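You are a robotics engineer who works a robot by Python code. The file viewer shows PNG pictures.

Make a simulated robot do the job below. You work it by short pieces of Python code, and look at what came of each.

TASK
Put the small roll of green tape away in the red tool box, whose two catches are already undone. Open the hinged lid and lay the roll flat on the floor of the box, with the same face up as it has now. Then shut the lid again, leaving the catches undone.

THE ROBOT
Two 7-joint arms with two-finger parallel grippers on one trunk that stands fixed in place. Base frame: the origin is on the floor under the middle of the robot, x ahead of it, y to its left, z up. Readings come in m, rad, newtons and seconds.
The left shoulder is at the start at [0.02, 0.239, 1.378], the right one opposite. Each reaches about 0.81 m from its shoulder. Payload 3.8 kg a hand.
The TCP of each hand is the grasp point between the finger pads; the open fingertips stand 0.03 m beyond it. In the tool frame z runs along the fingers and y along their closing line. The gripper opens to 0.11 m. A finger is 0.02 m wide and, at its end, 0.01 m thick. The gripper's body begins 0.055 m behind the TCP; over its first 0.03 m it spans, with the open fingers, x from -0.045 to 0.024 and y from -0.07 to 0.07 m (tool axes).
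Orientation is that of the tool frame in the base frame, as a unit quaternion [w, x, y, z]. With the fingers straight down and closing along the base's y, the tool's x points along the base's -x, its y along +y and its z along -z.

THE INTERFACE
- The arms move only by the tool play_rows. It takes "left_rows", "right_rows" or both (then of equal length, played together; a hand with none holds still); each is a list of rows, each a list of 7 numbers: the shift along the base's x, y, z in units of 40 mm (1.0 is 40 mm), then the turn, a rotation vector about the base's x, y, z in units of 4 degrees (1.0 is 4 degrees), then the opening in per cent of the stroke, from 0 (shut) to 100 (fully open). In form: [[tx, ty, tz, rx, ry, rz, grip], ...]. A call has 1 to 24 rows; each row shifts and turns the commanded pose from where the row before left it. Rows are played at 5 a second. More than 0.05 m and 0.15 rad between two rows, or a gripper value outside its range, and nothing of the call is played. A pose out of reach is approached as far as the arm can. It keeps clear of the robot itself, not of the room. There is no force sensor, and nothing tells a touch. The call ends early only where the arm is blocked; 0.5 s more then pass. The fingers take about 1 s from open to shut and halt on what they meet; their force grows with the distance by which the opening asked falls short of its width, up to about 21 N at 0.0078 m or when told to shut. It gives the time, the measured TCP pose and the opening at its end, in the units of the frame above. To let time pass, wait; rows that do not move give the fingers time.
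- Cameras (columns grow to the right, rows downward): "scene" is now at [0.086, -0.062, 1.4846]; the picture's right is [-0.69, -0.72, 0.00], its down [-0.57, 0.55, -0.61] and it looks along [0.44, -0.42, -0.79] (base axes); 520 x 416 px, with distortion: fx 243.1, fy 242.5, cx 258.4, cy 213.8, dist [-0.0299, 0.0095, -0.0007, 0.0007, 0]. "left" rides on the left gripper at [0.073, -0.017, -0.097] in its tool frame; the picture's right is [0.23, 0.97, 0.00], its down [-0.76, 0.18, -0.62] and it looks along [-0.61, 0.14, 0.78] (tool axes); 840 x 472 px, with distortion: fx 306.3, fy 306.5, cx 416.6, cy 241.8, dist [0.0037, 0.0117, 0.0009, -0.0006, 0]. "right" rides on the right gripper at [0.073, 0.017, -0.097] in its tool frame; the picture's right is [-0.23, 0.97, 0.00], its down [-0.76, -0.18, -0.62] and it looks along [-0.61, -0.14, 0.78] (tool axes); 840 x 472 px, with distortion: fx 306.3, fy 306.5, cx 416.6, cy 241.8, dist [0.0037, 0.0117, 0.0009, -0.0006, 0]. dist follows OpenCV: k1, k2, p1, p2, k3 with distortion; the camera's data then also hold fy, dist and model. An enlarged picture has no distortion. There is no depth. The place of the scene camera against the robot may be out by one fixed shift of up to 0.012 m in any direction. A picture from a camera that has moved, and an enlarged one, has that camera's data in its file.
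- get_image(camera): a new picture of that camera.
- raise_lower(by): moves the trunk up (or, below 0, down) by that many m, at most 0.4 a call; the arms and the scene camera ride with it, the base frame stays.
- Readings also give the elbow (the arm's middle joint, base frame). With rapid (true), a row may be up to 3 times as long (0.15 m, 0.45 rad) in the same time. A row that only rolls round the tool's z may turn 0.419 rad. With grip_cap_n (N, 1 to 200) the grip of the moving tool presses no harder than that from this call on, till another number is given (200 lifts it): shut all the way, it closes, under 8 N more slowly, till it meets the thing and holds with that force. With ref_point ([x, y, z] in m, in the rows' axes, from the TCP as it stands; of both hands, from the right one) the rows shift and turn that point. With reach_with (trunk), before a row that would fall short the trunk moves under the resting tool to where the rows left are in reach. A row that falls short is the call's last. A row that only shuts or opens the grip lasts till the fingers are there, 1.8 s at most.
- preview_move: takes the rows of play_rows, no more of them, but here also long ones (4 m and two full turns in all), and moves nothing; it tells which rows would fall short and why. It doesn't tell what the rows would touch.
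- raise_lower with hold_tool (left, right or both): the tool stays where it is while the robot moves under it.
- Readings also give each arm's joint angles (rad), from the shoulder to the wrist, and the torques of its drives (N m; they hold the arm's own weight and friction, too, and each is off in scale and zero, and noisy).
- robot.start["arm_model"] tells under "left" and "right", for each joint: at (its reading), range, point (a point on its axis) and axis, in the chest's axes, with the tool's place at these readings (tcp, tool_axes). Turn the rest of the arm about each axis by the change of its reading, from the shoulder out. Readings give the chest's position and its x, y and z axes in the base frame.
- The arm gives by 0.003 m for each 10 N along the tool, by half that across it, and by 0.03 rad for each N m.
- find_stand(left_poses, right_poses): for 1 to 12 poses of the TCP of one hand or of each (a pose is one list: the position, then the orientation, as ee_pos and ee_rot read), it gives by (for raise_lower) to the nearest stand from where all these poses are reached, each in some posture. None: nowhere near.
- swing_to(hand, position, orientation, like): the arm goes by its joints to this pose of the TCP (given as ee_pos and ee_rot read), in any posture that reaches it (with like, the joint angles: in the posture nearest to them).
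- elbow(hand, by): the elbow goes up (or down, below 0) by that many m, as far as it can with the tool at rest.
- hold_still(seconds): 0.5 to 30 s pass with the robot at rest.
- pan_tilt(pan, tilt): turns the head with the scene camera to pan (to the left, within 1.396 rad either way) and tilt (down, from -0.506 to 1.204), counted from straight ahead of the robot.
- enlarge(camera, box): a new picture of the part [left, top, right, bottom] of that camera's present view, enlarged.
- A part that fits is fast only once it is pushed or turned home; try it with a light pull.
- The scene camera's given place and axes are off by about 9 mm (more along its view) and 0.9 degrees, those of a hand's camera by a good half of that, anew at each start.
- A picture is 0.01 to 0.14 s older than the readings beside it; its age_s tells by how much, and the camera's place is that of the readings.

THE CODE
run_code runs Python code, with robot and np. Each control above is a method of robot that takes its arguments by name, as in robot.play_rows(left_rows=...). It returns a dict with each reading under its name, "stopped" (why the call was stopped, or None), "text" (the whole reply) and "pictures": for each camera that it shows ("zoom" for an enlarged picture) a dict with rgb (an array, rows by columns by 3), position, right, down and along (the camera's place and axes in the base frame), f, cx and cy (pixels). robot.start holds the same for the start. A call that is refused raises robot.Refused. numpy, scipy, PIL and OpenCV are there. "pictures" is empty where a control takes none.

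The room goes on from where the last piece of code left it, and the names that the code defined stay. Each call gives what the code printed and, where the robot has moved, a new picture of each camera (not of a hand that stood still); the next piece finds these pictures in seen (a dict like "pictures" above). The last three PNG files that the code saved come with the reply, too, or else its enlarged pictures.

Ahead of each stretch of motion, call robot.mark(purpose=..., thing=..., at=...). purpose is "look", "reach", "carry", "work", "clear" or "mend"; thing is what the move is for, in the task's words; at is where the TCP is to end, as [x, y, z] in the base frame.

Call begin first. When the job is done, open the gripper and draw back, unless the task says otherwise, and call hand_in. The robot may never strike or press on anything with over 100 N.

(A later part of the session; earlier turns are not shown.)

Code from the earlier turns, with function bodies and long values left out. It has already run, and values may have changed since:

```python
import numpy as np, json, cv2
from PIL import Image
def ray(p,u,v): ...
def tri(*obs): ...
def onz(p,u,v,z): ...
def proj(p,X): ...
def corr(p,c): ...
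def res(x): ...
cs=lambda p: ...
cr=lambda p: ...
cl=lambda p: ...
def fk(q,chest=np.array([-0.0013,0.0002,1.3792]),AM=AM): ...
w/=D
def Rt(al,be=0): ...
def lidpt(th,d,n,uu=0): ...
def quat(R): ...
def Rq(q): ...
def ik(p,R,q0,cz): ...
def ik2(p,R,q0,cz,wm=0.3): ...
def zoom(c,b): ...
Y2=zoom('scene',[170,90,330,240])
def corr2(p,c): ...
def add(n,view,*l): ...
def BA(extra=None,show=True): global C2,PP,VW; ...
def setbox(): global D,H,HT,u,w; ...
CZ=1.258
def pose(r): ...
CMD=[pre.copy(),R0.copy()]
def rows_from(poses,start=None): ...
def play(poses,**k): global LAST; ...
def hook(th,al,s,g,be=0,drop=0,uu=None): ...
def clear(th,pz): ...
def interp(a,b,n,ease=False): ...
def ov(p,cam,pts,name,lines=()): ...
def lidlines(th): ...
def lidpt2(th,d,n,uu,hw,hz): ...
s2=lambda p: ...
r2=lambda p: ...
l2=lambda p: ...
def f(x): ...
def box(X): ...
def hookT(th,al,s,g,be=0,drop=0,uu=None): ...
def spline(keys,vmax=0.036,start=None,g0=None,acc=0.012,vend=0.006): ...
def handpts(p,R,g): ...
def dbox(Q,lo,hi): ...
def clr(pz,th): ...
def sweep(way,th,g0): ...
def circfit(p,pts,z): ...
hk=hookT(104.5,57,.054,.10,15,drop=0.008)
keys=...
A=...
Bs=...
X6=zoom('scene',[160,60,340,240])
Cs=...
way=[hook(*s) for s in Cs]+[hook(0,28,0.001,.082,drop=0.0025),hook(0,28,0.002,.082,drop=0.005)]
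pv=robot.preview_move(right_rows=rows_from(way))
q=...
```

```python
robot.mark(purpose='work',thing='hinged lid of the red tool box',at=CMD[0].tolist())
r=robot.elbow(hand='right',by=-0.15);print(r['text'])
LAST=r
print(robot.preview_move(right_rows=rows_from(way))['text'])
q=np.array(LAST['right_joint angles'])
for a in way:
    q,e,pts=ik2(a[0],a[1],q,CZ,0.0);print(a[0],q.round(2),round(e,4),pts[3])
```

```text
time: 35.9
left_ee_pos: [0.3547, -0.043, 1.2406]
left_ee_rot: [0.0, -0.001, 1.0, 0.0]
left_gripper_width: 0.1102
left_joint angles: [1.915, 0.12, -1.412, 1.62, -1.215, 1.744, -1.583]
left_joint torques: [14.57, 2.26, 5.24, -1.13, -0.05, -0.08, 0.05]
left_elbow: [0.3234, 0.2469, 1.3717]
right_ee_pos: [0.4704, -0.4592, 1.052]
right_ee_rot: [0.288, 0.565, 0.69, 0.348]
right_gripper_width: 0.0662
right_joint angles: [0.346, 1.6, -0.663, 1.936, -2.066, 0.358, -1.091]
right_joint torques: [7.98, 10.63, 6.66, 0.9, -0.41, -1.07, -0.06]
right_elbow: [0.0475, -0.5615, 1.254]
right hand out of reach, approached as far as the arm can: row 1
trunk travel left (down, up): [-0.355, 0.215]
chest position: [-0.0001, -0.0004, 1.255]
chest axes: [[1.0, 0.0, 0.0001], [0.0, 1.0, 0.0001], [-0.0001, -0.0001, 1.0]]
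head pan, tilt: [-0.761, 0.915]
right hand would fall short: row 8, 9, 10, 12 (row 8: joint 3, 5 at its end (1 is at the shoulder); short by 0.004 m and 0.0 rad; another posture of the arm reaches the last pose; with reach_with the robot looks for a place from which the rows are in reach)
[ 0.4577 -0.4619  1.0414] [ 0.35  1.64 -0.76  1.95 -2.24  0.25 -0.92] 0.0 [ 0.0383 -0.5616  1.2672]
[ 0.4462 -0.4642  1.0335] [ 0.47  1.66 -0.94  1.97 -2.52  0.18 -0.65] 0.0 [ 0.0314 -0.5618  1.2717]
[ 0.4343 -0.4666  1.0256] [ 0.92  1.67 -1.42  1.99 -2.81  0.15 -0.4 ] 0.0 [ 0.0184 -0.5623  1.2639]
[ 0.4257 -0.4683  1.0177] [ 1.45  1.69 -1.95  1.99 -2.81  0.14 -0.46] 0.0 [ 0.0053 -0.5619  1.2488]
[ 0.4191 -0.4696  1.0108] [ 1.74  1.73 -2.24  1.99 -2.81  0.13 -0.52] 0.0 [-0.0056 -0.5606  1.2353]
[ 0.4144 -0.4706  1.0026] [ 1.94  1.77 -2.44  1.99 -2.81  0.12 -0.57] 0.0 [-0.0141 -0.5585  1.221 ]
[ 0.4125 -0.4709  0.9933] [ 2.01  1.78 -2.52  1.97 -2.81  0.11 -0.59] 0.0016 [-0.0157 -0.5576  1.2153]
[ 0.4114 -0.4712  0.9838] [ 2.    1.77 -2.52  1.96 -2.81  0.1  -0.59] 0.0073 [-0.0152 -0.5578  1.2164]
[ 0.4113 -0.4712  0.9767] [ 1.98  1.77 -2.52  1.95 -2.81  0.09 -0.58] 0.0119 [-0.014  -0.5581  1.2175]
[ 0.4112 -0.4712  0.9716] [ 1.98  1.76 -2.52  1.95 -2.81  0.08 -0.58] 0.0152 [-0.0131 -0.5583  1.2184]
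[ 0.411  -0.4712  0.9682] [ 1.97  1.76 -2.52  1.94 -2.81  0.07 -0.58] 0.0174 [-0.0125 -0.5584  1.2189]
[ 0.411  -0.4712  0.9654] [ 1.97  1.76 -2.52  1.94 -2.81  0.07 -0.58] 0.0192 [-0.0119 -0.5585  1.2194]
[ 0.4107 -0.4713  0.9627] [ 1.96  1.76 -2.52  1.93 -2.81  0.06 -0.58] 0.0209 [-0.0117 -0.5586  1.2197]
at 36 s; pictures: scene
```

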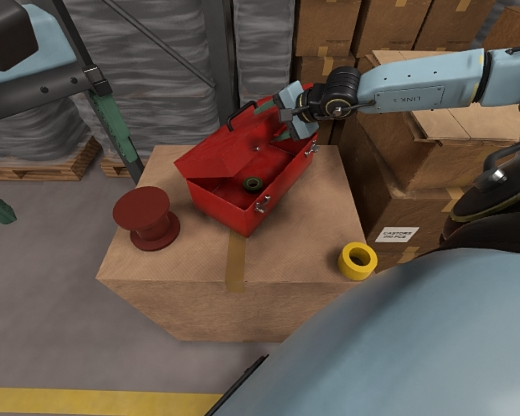

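```python
def cand(bef,alf):
    out=[]
    for i,(th,al,s,g) in enumerate(Cs):
        k=min(1,(i+1)/5);be=bef*k;al2=36+(alf-36)*min(1,(i+1)/6)
        ds=-0.01*abs(np.sin(np.radians(be)))
        out.append(hook(th,al2,s+ds,g+(0.004 if alf>30 and i>4 else 0),be))
    g=out[-1][2]
    out+=[hook(0,alf,0.001+ds,g,bef,drop=0.0025),hook(0,alf,0.002+ds,g,bef,drop=0.005)]
    R=out[-1][1];p=out[-1][0]
    return out,[(p-t*R[:,2]+np.array([0,0,max(0,t-0.03)]),R,g) for t in(.01,.025,.05,.08)]
for bef,alf in[(-8,28),(-14,28),(-20,28),(10,28),(0,36),(-10,33),(-14,33)]:
    a1,a2=cand(bef,alf)
    print(bef,alf,robot.preview_move(right_rows=rows_from(a1+a2))['text'][:150])
    q=np.array(LAST['right_joint angles']);mx=0
    for i,a in enumerate(a1+a2):
        q2,e,pts=ik2(a[0],a[1],q,1.255,0.0);mx=max(mx,np.abs(q2-q).max());q=q2
        if i in(5,12,16): print('   ',q.round(2),round(e,4),pts[3],round(mx,2))
```

```text
-8 28 every row is in reach
    [ 0.23  1.73 -0.93  1.88 -2.06 -0.23 -1.13] 0.0 [ 0.0299 -0.5608  1.2847] 0.13
    [ 0.23  1.64 -0.97  1.82 -2.03 -0.27 -1.23] 0.0 [ 0.0357 -0.5619  1.2553] 0.13
    [ 0.22  2.03 -1.11  2.02 -1.99 -0.5  -1.12] 0.0 [ 0.0048 -0.5388  1.3754] 0.18
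-14 28 right hand would fall short: row 8, 9, 10, 11, 12, 13, 14, 15 (row 8: joint 3, 7 at its end (1 is at the shoulder); short by 0.007 m and 0.0 rad; anot
    [ 2.    1.75 -2.46  1.79 -0.4   0.32 -2.95] 0.0 [-0.0058 -0.5593  1.2184] 0.75
    [ 2.    1.74 -2.52  1.8  -0.42  0.28 -2.95] 0.0229 [-0.0062 -0.5591  1.2172] 0.75
    [ 1.78  2.   -2.07  1.9  -0.68  0.54 -2.72] 0.0 [-0.087  -0.5424  1.2183] 0.75
-20 28 right hand would fall short: row 7, 8, 9, 10, 11, 12, 13, 14, 15 (row 7: joint 3, 7 at its end (1 is at the shoulder); short by 0.011 m and 0.0 rad; a
    [ 2.09  1.74 -2.52  1.72 -0.39  0.49 -2.95] 0.0067 [-0.0008 -0.5594  1.2162] 0.74
    [ 2.03  1.74 -2.52  1.74 -0.41  0.43 -2.95] 0.0315 [-0.0028 -0.5594  1.2177] 0.74
    [ 1.92  1.97 -2.16  1.76 -0.62  0.73 -2.78] 0.0 [-0.0713 -0.5454  1.2044] 0.74
10 28 right hand would fall short: row 5, 6, 7, 8, 9, 10, 11, 12, 13, 14, 15 (row 5: joint 3, 5 at its end (1 is at the shoulder); short by 0.004 m and 0.01
    [ 2.11  1.85 -2.52  2.11 -2.81  0.4  -0.63] 0.0159 [-0.0322 -0.5529  1.1967] 0.9
    [ 2.04  1.84 -2.52  2.06 -2.81  0.31 -0.62] 0.0388 [-0.0316 -0.5541  1.2027] 0.9
    [ 1.86  2.12 -2.2   2.34 -2.62  0.43 -0.89] 0.0 [-0.1181 -0.5261  1.1962] 0.9
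0 36 every row is in reach
    [ 0.57  1.69 -1.12  1.99 -2.67  0.16 -0.52] 0.0 [ 0.0231 -0.5619  1.2719] 0.13
    [ 1.63  1.64 -2.22  1.93 -2.81  0.16 -0.48] 0.0 [ 0.0215 -0.5618  1.2373] 0.23
    [ 0.78  1.98 -1.32  2.18 -2.17  0.07 -0.98] 0.0 [-0.048  -0.5455  1.3334] 0.38
-10 33 every row is in reach
    [ 1.04  1.68 -1.57  1.86 -0.41  0.18 -2.83] 0.0 [ 0.0145 -0.5623  1.2576] 0.53
    [ 1.94  1.67 -2.52  1.8  -0.37  0.17 -2.95] 0.0015 [ 0.015  -0.5612  1.2279] 0.53
    [ 1.48  1.96 -1.82  1.99 -0.82  0.41 -2.47] 0.0 [-0.0774 -0.5477  1.2563] 0.53
-14 33 right hand would fall short: row 13 (row 13: joint 3, 7 at its end (1 is at the shoulder); short by 0.004 m and 0.0 rad; another posture of the arm re
    [ 1.05  1.66 -1.57  1.79 -0.28  0.29 -2.95] 0.0 [ 0.0181 -0.5623  1.2553] 0.58
    [ 1.96  1.66 -2.52  1.76 -0.36  0.28 -2.95] 0.0066 [ 0.0163 -0.5612  1.2282] 0.58
    [ 1.66  1.95 -1.94  1.9  -0.79  0.56 -2.53] 0.0 [-0.0741 -0.5482  1.236 ] 0.58
at 36 s; pictures: scene
```

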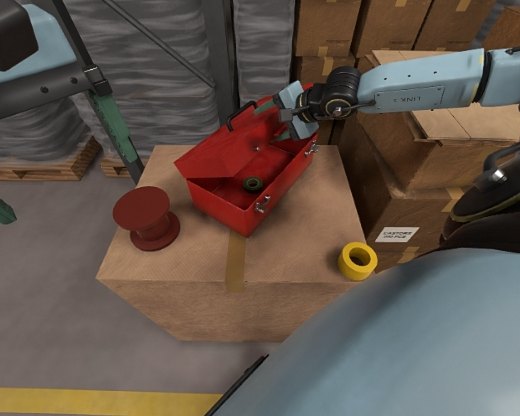

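```python
def cand2(bef,alf):
    out=[]
    Cs2=[(27,0.031,.066),(24,0.027,.066),(21,0.022,.070),(18,0.015,.070),(14.5,0.008,.074),(11.5,0.002,.074),(9,-0.0005,.078),(6.5,-0.001,.078),(4,-0.001,.078),(2.2,-0.0005,.078),(0.9,-0.0003,.078),(0,-0.0003,.078)]
    for i,(th,s,g) in enumerate(Cs2):
        k=min(1,(i+1)/4);be=bef*k;al2=36+(alf-36)*k
        ds=-0.006*abs(np.sin(np.radians(be)))
        out.append(hook(th,al2,s+ds,g,be))
    out+=[hook(0,alf,0.0005+ds,g,bef,drop=0.0025),hook(0,alf,0.001+ds,g,bef,drop=0.005)]
    R=out[-1][1];p=out[-1][0]
    return out,[(p-t*R[:,2]+np.array([0,0,max(0,t-0.03)]),R,g) for t in(.01,.025,.05,.08)]
for alf in(24,20):
  for bef in(-2,-4,-6,-8,-10,-12,-14):
    a1,a2=cand2(bef,alf)
    t=robot.preview_move(right_rows=rows_from(a1+a2))['text'][:70]
    q=np.array(LAST['right_joint angles']);mx=0;o=[]
    for i,a in enumerate(a1+a2):
        q2,e,pts=ik2(a[0],a[1],q,1.255,0.0);mx=max(mx,np.abs(q2-q).max());q=q2
        if i in(3,13): o.append(q.round(2))
    print(alf,bef,t,*o,round(mx,2))
```

```text
24 -2 right hand would fall short: row 8, 9, 10, 11, 12, 13, 14, 15 (row 8:  [ 1.96  1.75 -2.41  1.96 -2.81  0.06 -0.54] [ 1.8   1.66 -2.52  1.88 -1.51 -0.26 -1.85] 1.35
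24 -4 every row is in reach [ 1.84  1.73 -2.3   1.94 -2.81  0.   -0.52] [ 1.81  1.66 -2.52  1.86 -1.75 -0.25 -1.62] 0.72
24 -6 every row is in reach [ 1.38  1.69 -1.9   1.91 -2.24 -0.09 -1.04] [ 1.47  1.63 -2.2   1.83 -1.9  -0.29 -1.44] 0.62
24 -8 every row is in reach [ 0.47  1.69 -1.08  1.89 -2.1  -0.21 -1.12] [ 0.44  1.62 -1.22  1.8  -1.97 -0.36 -1.33] 0.16
24 -10 every row is in reach [ 0.05  1.73 -0.72  1.86 -2.1  -0.3  -1.07] [ 0.03  1.63 -0.83  1.77 -2.08 -0.4  -1.21] 0.18
24 -12 every row is in reach [ 2.1   1.75 -2.51  1.83 -0.4   0.25 -2.95] [ 2.03  1.81 -2.52  1.85 -0.47  0.24 -2.95] 1.01
24 -14 every row is in reach [ 2.12  1.75 -2.52  1.81 -0.4   0.3  -2.95] [ 2.04  1.81 -2.52  1.83 -0.47  0.29 -2.95] 0.88
20 -2 right hand would fall short: row 5, 7, 8, 9, 10, 11, 13 (row 5: joint  [ 2.1   1.81 -2.52  1.96 -2.81  0.02 -0.6 ] [ 1.74  1.64 -2.52  1.87 -1.59 -0.39 -1.77] 1.22
20 -4 every row is in reach [ 2.07  1.78 -2.52  1.93 -2.27 -0.04 -1.13] [ 1.75  1.64 -2.52  1.84 -1.74 -0.38 -1.62] 1.04
20 -6 every row is in reach [ 0.74  1.68 -1.36  1.91 -1.82 -0.26 -1.44] [ 0.66  1.61 -1.47  1.81 -1.81 -0.45 -1.51] 1.11
20 -8 every row is in reach [ 0.88  1.68 -1.49  1.88 -2.06 -0.26 -1.2 ] [ 0.81  1.61 -1.62  1.79 -1.95 -0.45 -1.38] 0.45
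20 -10 every row is in reach [ 0.45  1.69 -1.09  1.85 -2.12 -0.33 -1.11] [ 0.4   1.6  -1.21  1.76 -2.05 -0.48 -1.27] 0.24
20 -12 every row is in reach [ 0.09  1.71 -0.78  1.83 -2.15 -0.4  -1.06] [ 0.06  1.6  -0.88  1.73 -2.14 -0.51 -1.17] 0.21
20 -14 every row is in reach [-0.09  1.74 -0.63  1.8  -2.19 -0.47 -1.  ] [-0.11  1.6  -0.7   1.7  -2.24 -0.53 -1.07] 0.3
at 36 s; pictures: scene
```

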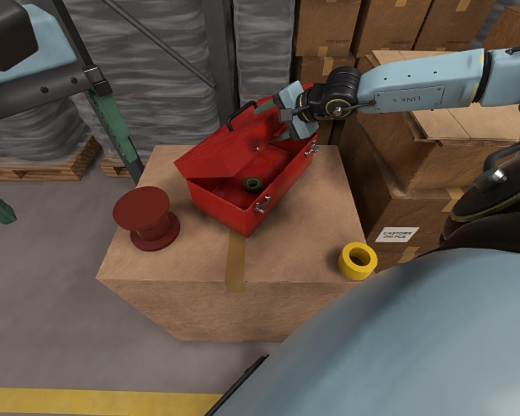

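```python
a1,a2=cand2(-10,22)
print(robot.preview_move(right_rows=rows_from(a1+a2))['text'])
robot.mark(purpose='work',thing='hinged lid of the red tool box',at=a1[-1][0].tolist())
r=play(a1[:4])
print(robot.preview_move(right_rows=rows_from(a1[4:]+a2))['text'])
q=np.array(LAST['right_joint angles'])
for a in a1[4:]+a2:
    q,e,pts=ik2(a[0],a[1],q,LAST['chest position'][2],0.0)
    p,R,g=a;c=[p+R@np.array([sx*.01,-g/2,.03]) for sx in(-1,1)]
    print(a[0],q.round(2),round(e,4),[box(x).round(4) for x in c])
```

```text
every row is in reach
t 37.4 stopped None pos [ 0.4291 -0.4717  1.025 ] err [-0.0011 -0.0015 -0.0004] [-0.1  -0.17  0.1 ] g 0.0706 q [0.333, 1.698, -0.981, 1.855, -2.154, -0.307, -1.065] tau [7.76, 11.59, 6.49, 0.37, -0.01, -1.01, -0.13] elb [0.0283, -0.5646, 1.2754]
every row is in reach
[ 0.4211 -0.4733  1.0169] [ 0.33  1.7  -1.02  1.86 -2.12 -0.34 -1.11] 0.0 [array([ 0.0138, -0.0034,  0.9708]), array([ 0.0106, -0.0231,  0.9721])]
[ 0.4133 -0.4759  1.0078] [ 0.33  1.71 -1.05  1.85 -2.09 -0.37 -1.15] 0.0 [array([ 0.0056, -0.0023,  0.9618]), array([ 0.0024, -0.022 ,  0.9631])]
[ 0.4101 -0.477   1.0011] [ 0.32  1.7  -1.06  1.84 -2.08 -0.39 -1.17] 0.0 [array([ 0.0015, -0.0019,  0.9532]), array([-0.0017, -0.0216,  0.9545])]
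[ 0.4082 -0.4775  0.9917] [ 0.32  1.68 -1.08  1.83 -2.07 -0.4  -1.19] 0.0 [array([-0.0004, -0.0018,  0.9438]), array([-0.0036, -0.0215,  0.9451])]
[ 0.4072 -0.4777  0.9821] [ 0.31  1.66 -1.09  1.81 -2.07 -0.42 -1.21] 0.0 [array([-0.0015, -0.0018,  0.9342]), array([-0.0047, -0.0215,  0.9355])]
[ 0.4071 -0.4776  0.975 ] [ 0.31  1.64 -1.09  1.79 -2.07 -0.42 -1.22] 0.0 [array([-0.0015, -0.0019,  0.9271]), array([-0.0048, -0.0216,  0.9284])]
[ 0.407  -0.4776  0.9699] [ 0.3   1.63 -1.09  1.78 -2.07 -0.43 -1.22] 0.0 [array([-0.0016, -0.0019,  0.9221]), array([-0.0048, -0.0216,  0.9234])]
[ 0.4069 -0.4776  0.9665] [ 0.3   1.62 -1.1   1.78 -2.07 -0.43 -1.23] 0.0 [array([-0.0017, -0.0019,  0.9186]), array([-0.0049, -0.0216,  0.9199])]
[ 0.4067 -0.4775  0.9639] [ 0.3   1.62 -1.1   1.77 -2.07 -0.43 -1.23] 0.0 [array([-0.0019, -0.0021,  0.916 ]), array([-0.0051, -0.0218,  0.9173])]
[ 0.4062 -0.4775  0.9614] [ 0.3   1.61 -1.1   1.77 -2.07 -0.43 -1.23] 0.0 [array([-0.0024, -0.0021,  0.9135]), array([-0.0056, -0.0218,  0.9148])]
[ 0.3976 -0.481   0.9651] [ 0.29  1.64 -1.12  1.78 -2.06 -0.46 -1.24] 0.0 [array([-0.0115, -0.0004,  0.9172]), array([-0.0148, -0.0201,  0.9185])]
[ 0.3847 -0.4863  0.9706] [ 0.28  1.69 -1.14  1.81 -2.04 -0.51 -1.25] 0.0 [array([-0.0252,  0.0022,  0.9227]), array([-0.0285, -0.0175,  0.924 ])]
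[ 0.3631 -0.495   0.9998] [ 0.28  1.81 -1.18  1.88 -2.02 -0.57 -1.23] 0.0 [array([-0.0481,  0.0065,  0.9519]), array([-0.0513, -0.0132,  0.9532])]
[ 0.3373 -0.5055  1.0409] [ 0.28  1.97 -1.22  1.96 -2.04 -0.65 -1.16] 0.0 [array([-0.0755,  0.0117,  0.993 ]), array([-0.0787, -0.0079,  0.9943])]
at 37 s; pictures: scene, right
```

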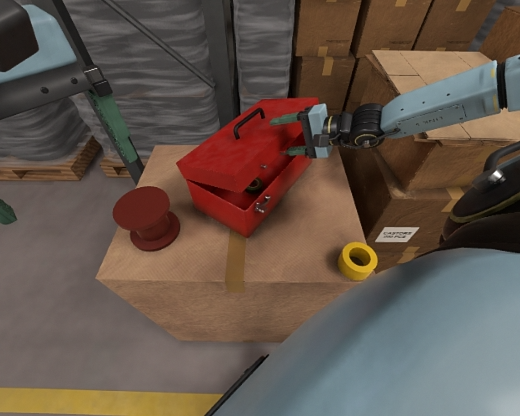

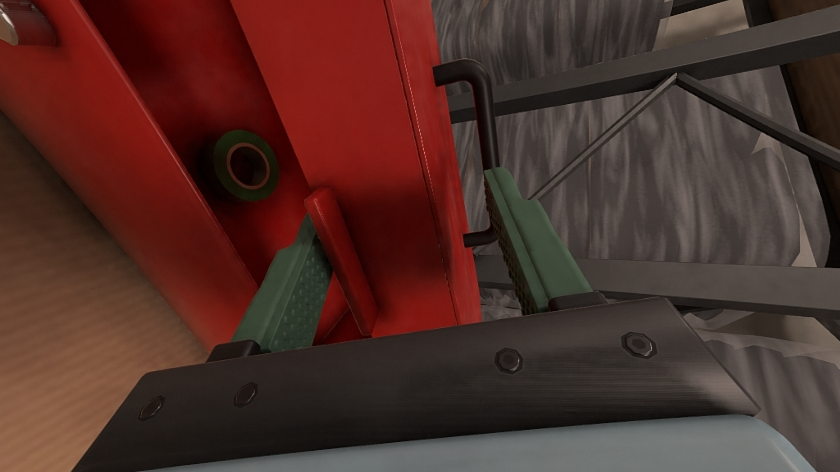

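```python
way=[(p-0.0008*w,R,g) for p,R,g in a1[4:]]
robot.mark(purpose='work',thing='hinged lid of the red tool box',at=way[-1][0].tolist())
r=play(way)
X4=zoom('right',[200,100,480,340]);X5=zoom('scene',[170,90,330,240])
```

```text
t 39.8 stopped None pos [ 0.4057 -0.4769  0.9617] err [0.0003 0.0008 0.0003] [-0.1  -0.17  0.1 ] g 0.0783 q [0.295, 1.613, -1.103, 1.768, -2.066, -0.442, -1.241] tau [5.31, 10.92, 4.49, 0.91, 0.0, -0.83, -0.17] elb [0.0352, -0.5616, 1.2454]
at 40 s; pictures: scene, right, 124_zoom.png, 125_zoom.png
```

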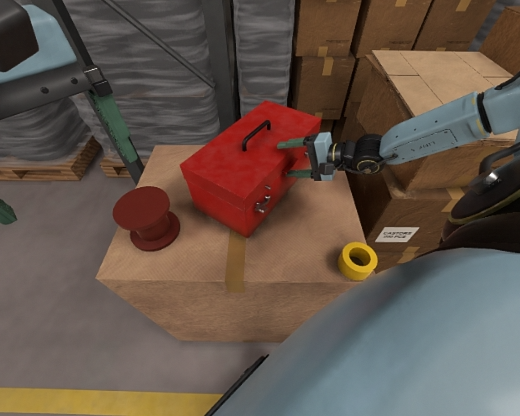

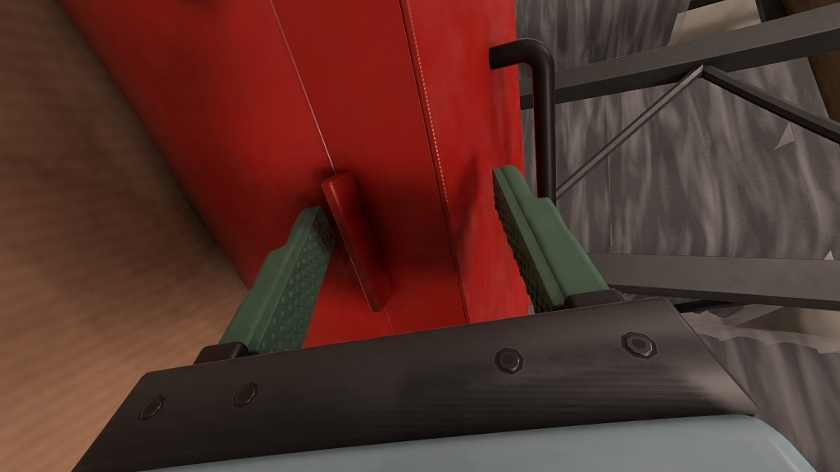

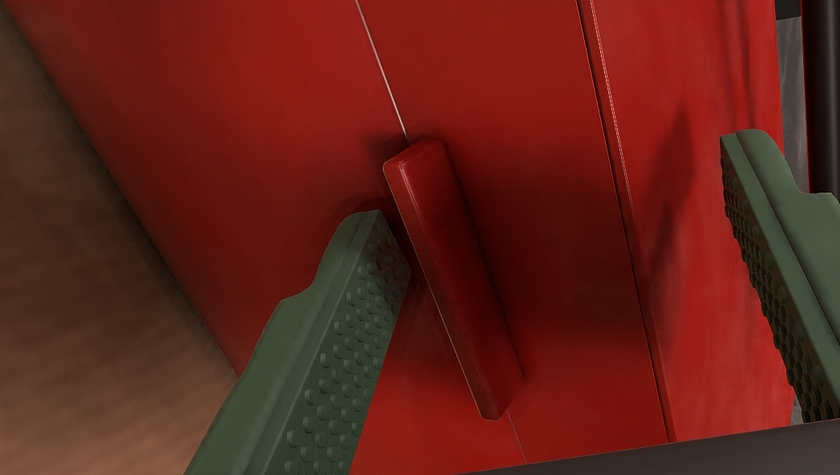

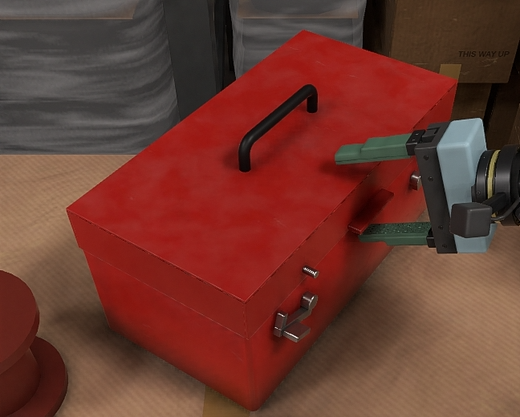

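```python
p0,Rr=CMD[0].copy(),CMD[1].copy()
end=np.array([0.315,-0.485,1.02])
keys=[(p0-0.03*w+np.array([0,0,0.003]),Rr,.095),(p0-0.06*w+np.array([0,0,0.022]),Rr,.11),(end,Rr,.11)]
way=spline(keys,g0=.078,vmax=0.025)
pv=robot.preview_move(right_rows=rows_from(way))['text'];print(pv)
if pv.startswith('every'):
    robot.mark(purpose='clear',thing='red tool box',at=end.tolist())
    r=play(way)
    F1=zoom('scene',[170,90,330,240]);F2=zoom('scene',[85,140,400,300])
    Image.fromarray(np.hstack([Y2['rgb'],F1['rgb']])).save('cmp.png');Image.fromarray(F2['rgb']).save('f2.png')
```

```text
every row is in reach
t 41.3 stopped None pos [ 0.3143 -0.4841  1.0202] err [-0.0007  0.0009  0.0002] [-0.11 -0.   -0.08] g 0.1101 q [0.243, 1.958, -1.283, 2.033, -1.918, -0.7, -1.347] tau [3.13, 11.19, 3.36, 0.17, -0.13, -0.9, -0.1] elb [0.0029, -0.552, 1.348]
at 41 s; pictures: scene, right, cmp.png, f2.png
```

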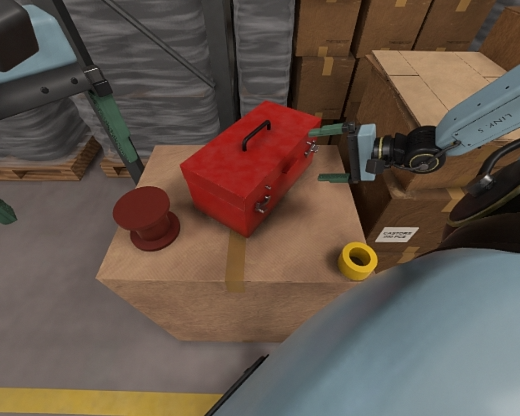

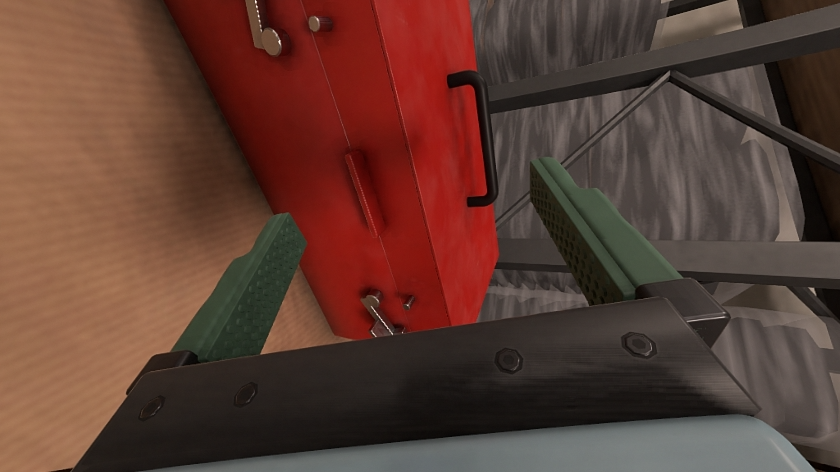

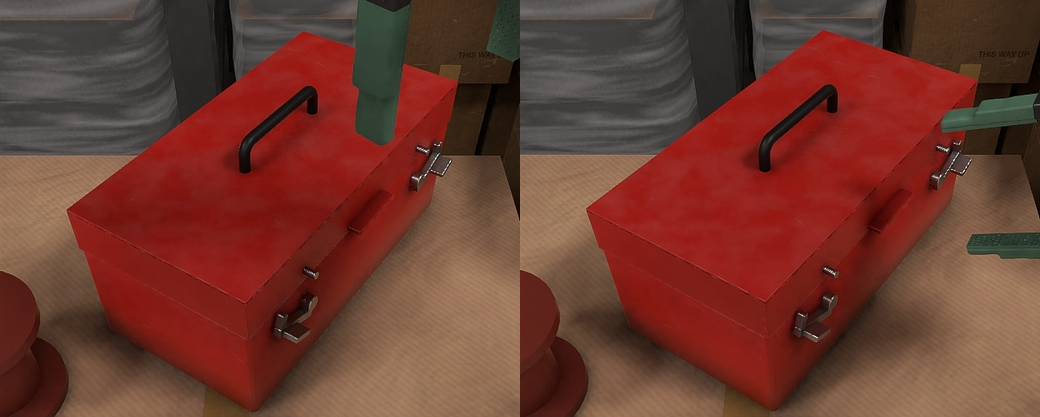

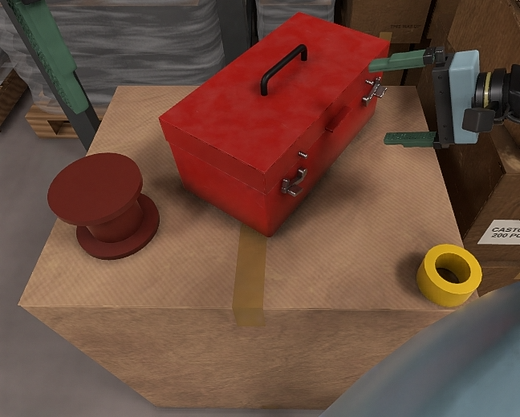

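Request:
hand_in()

```text
Handed in.
```

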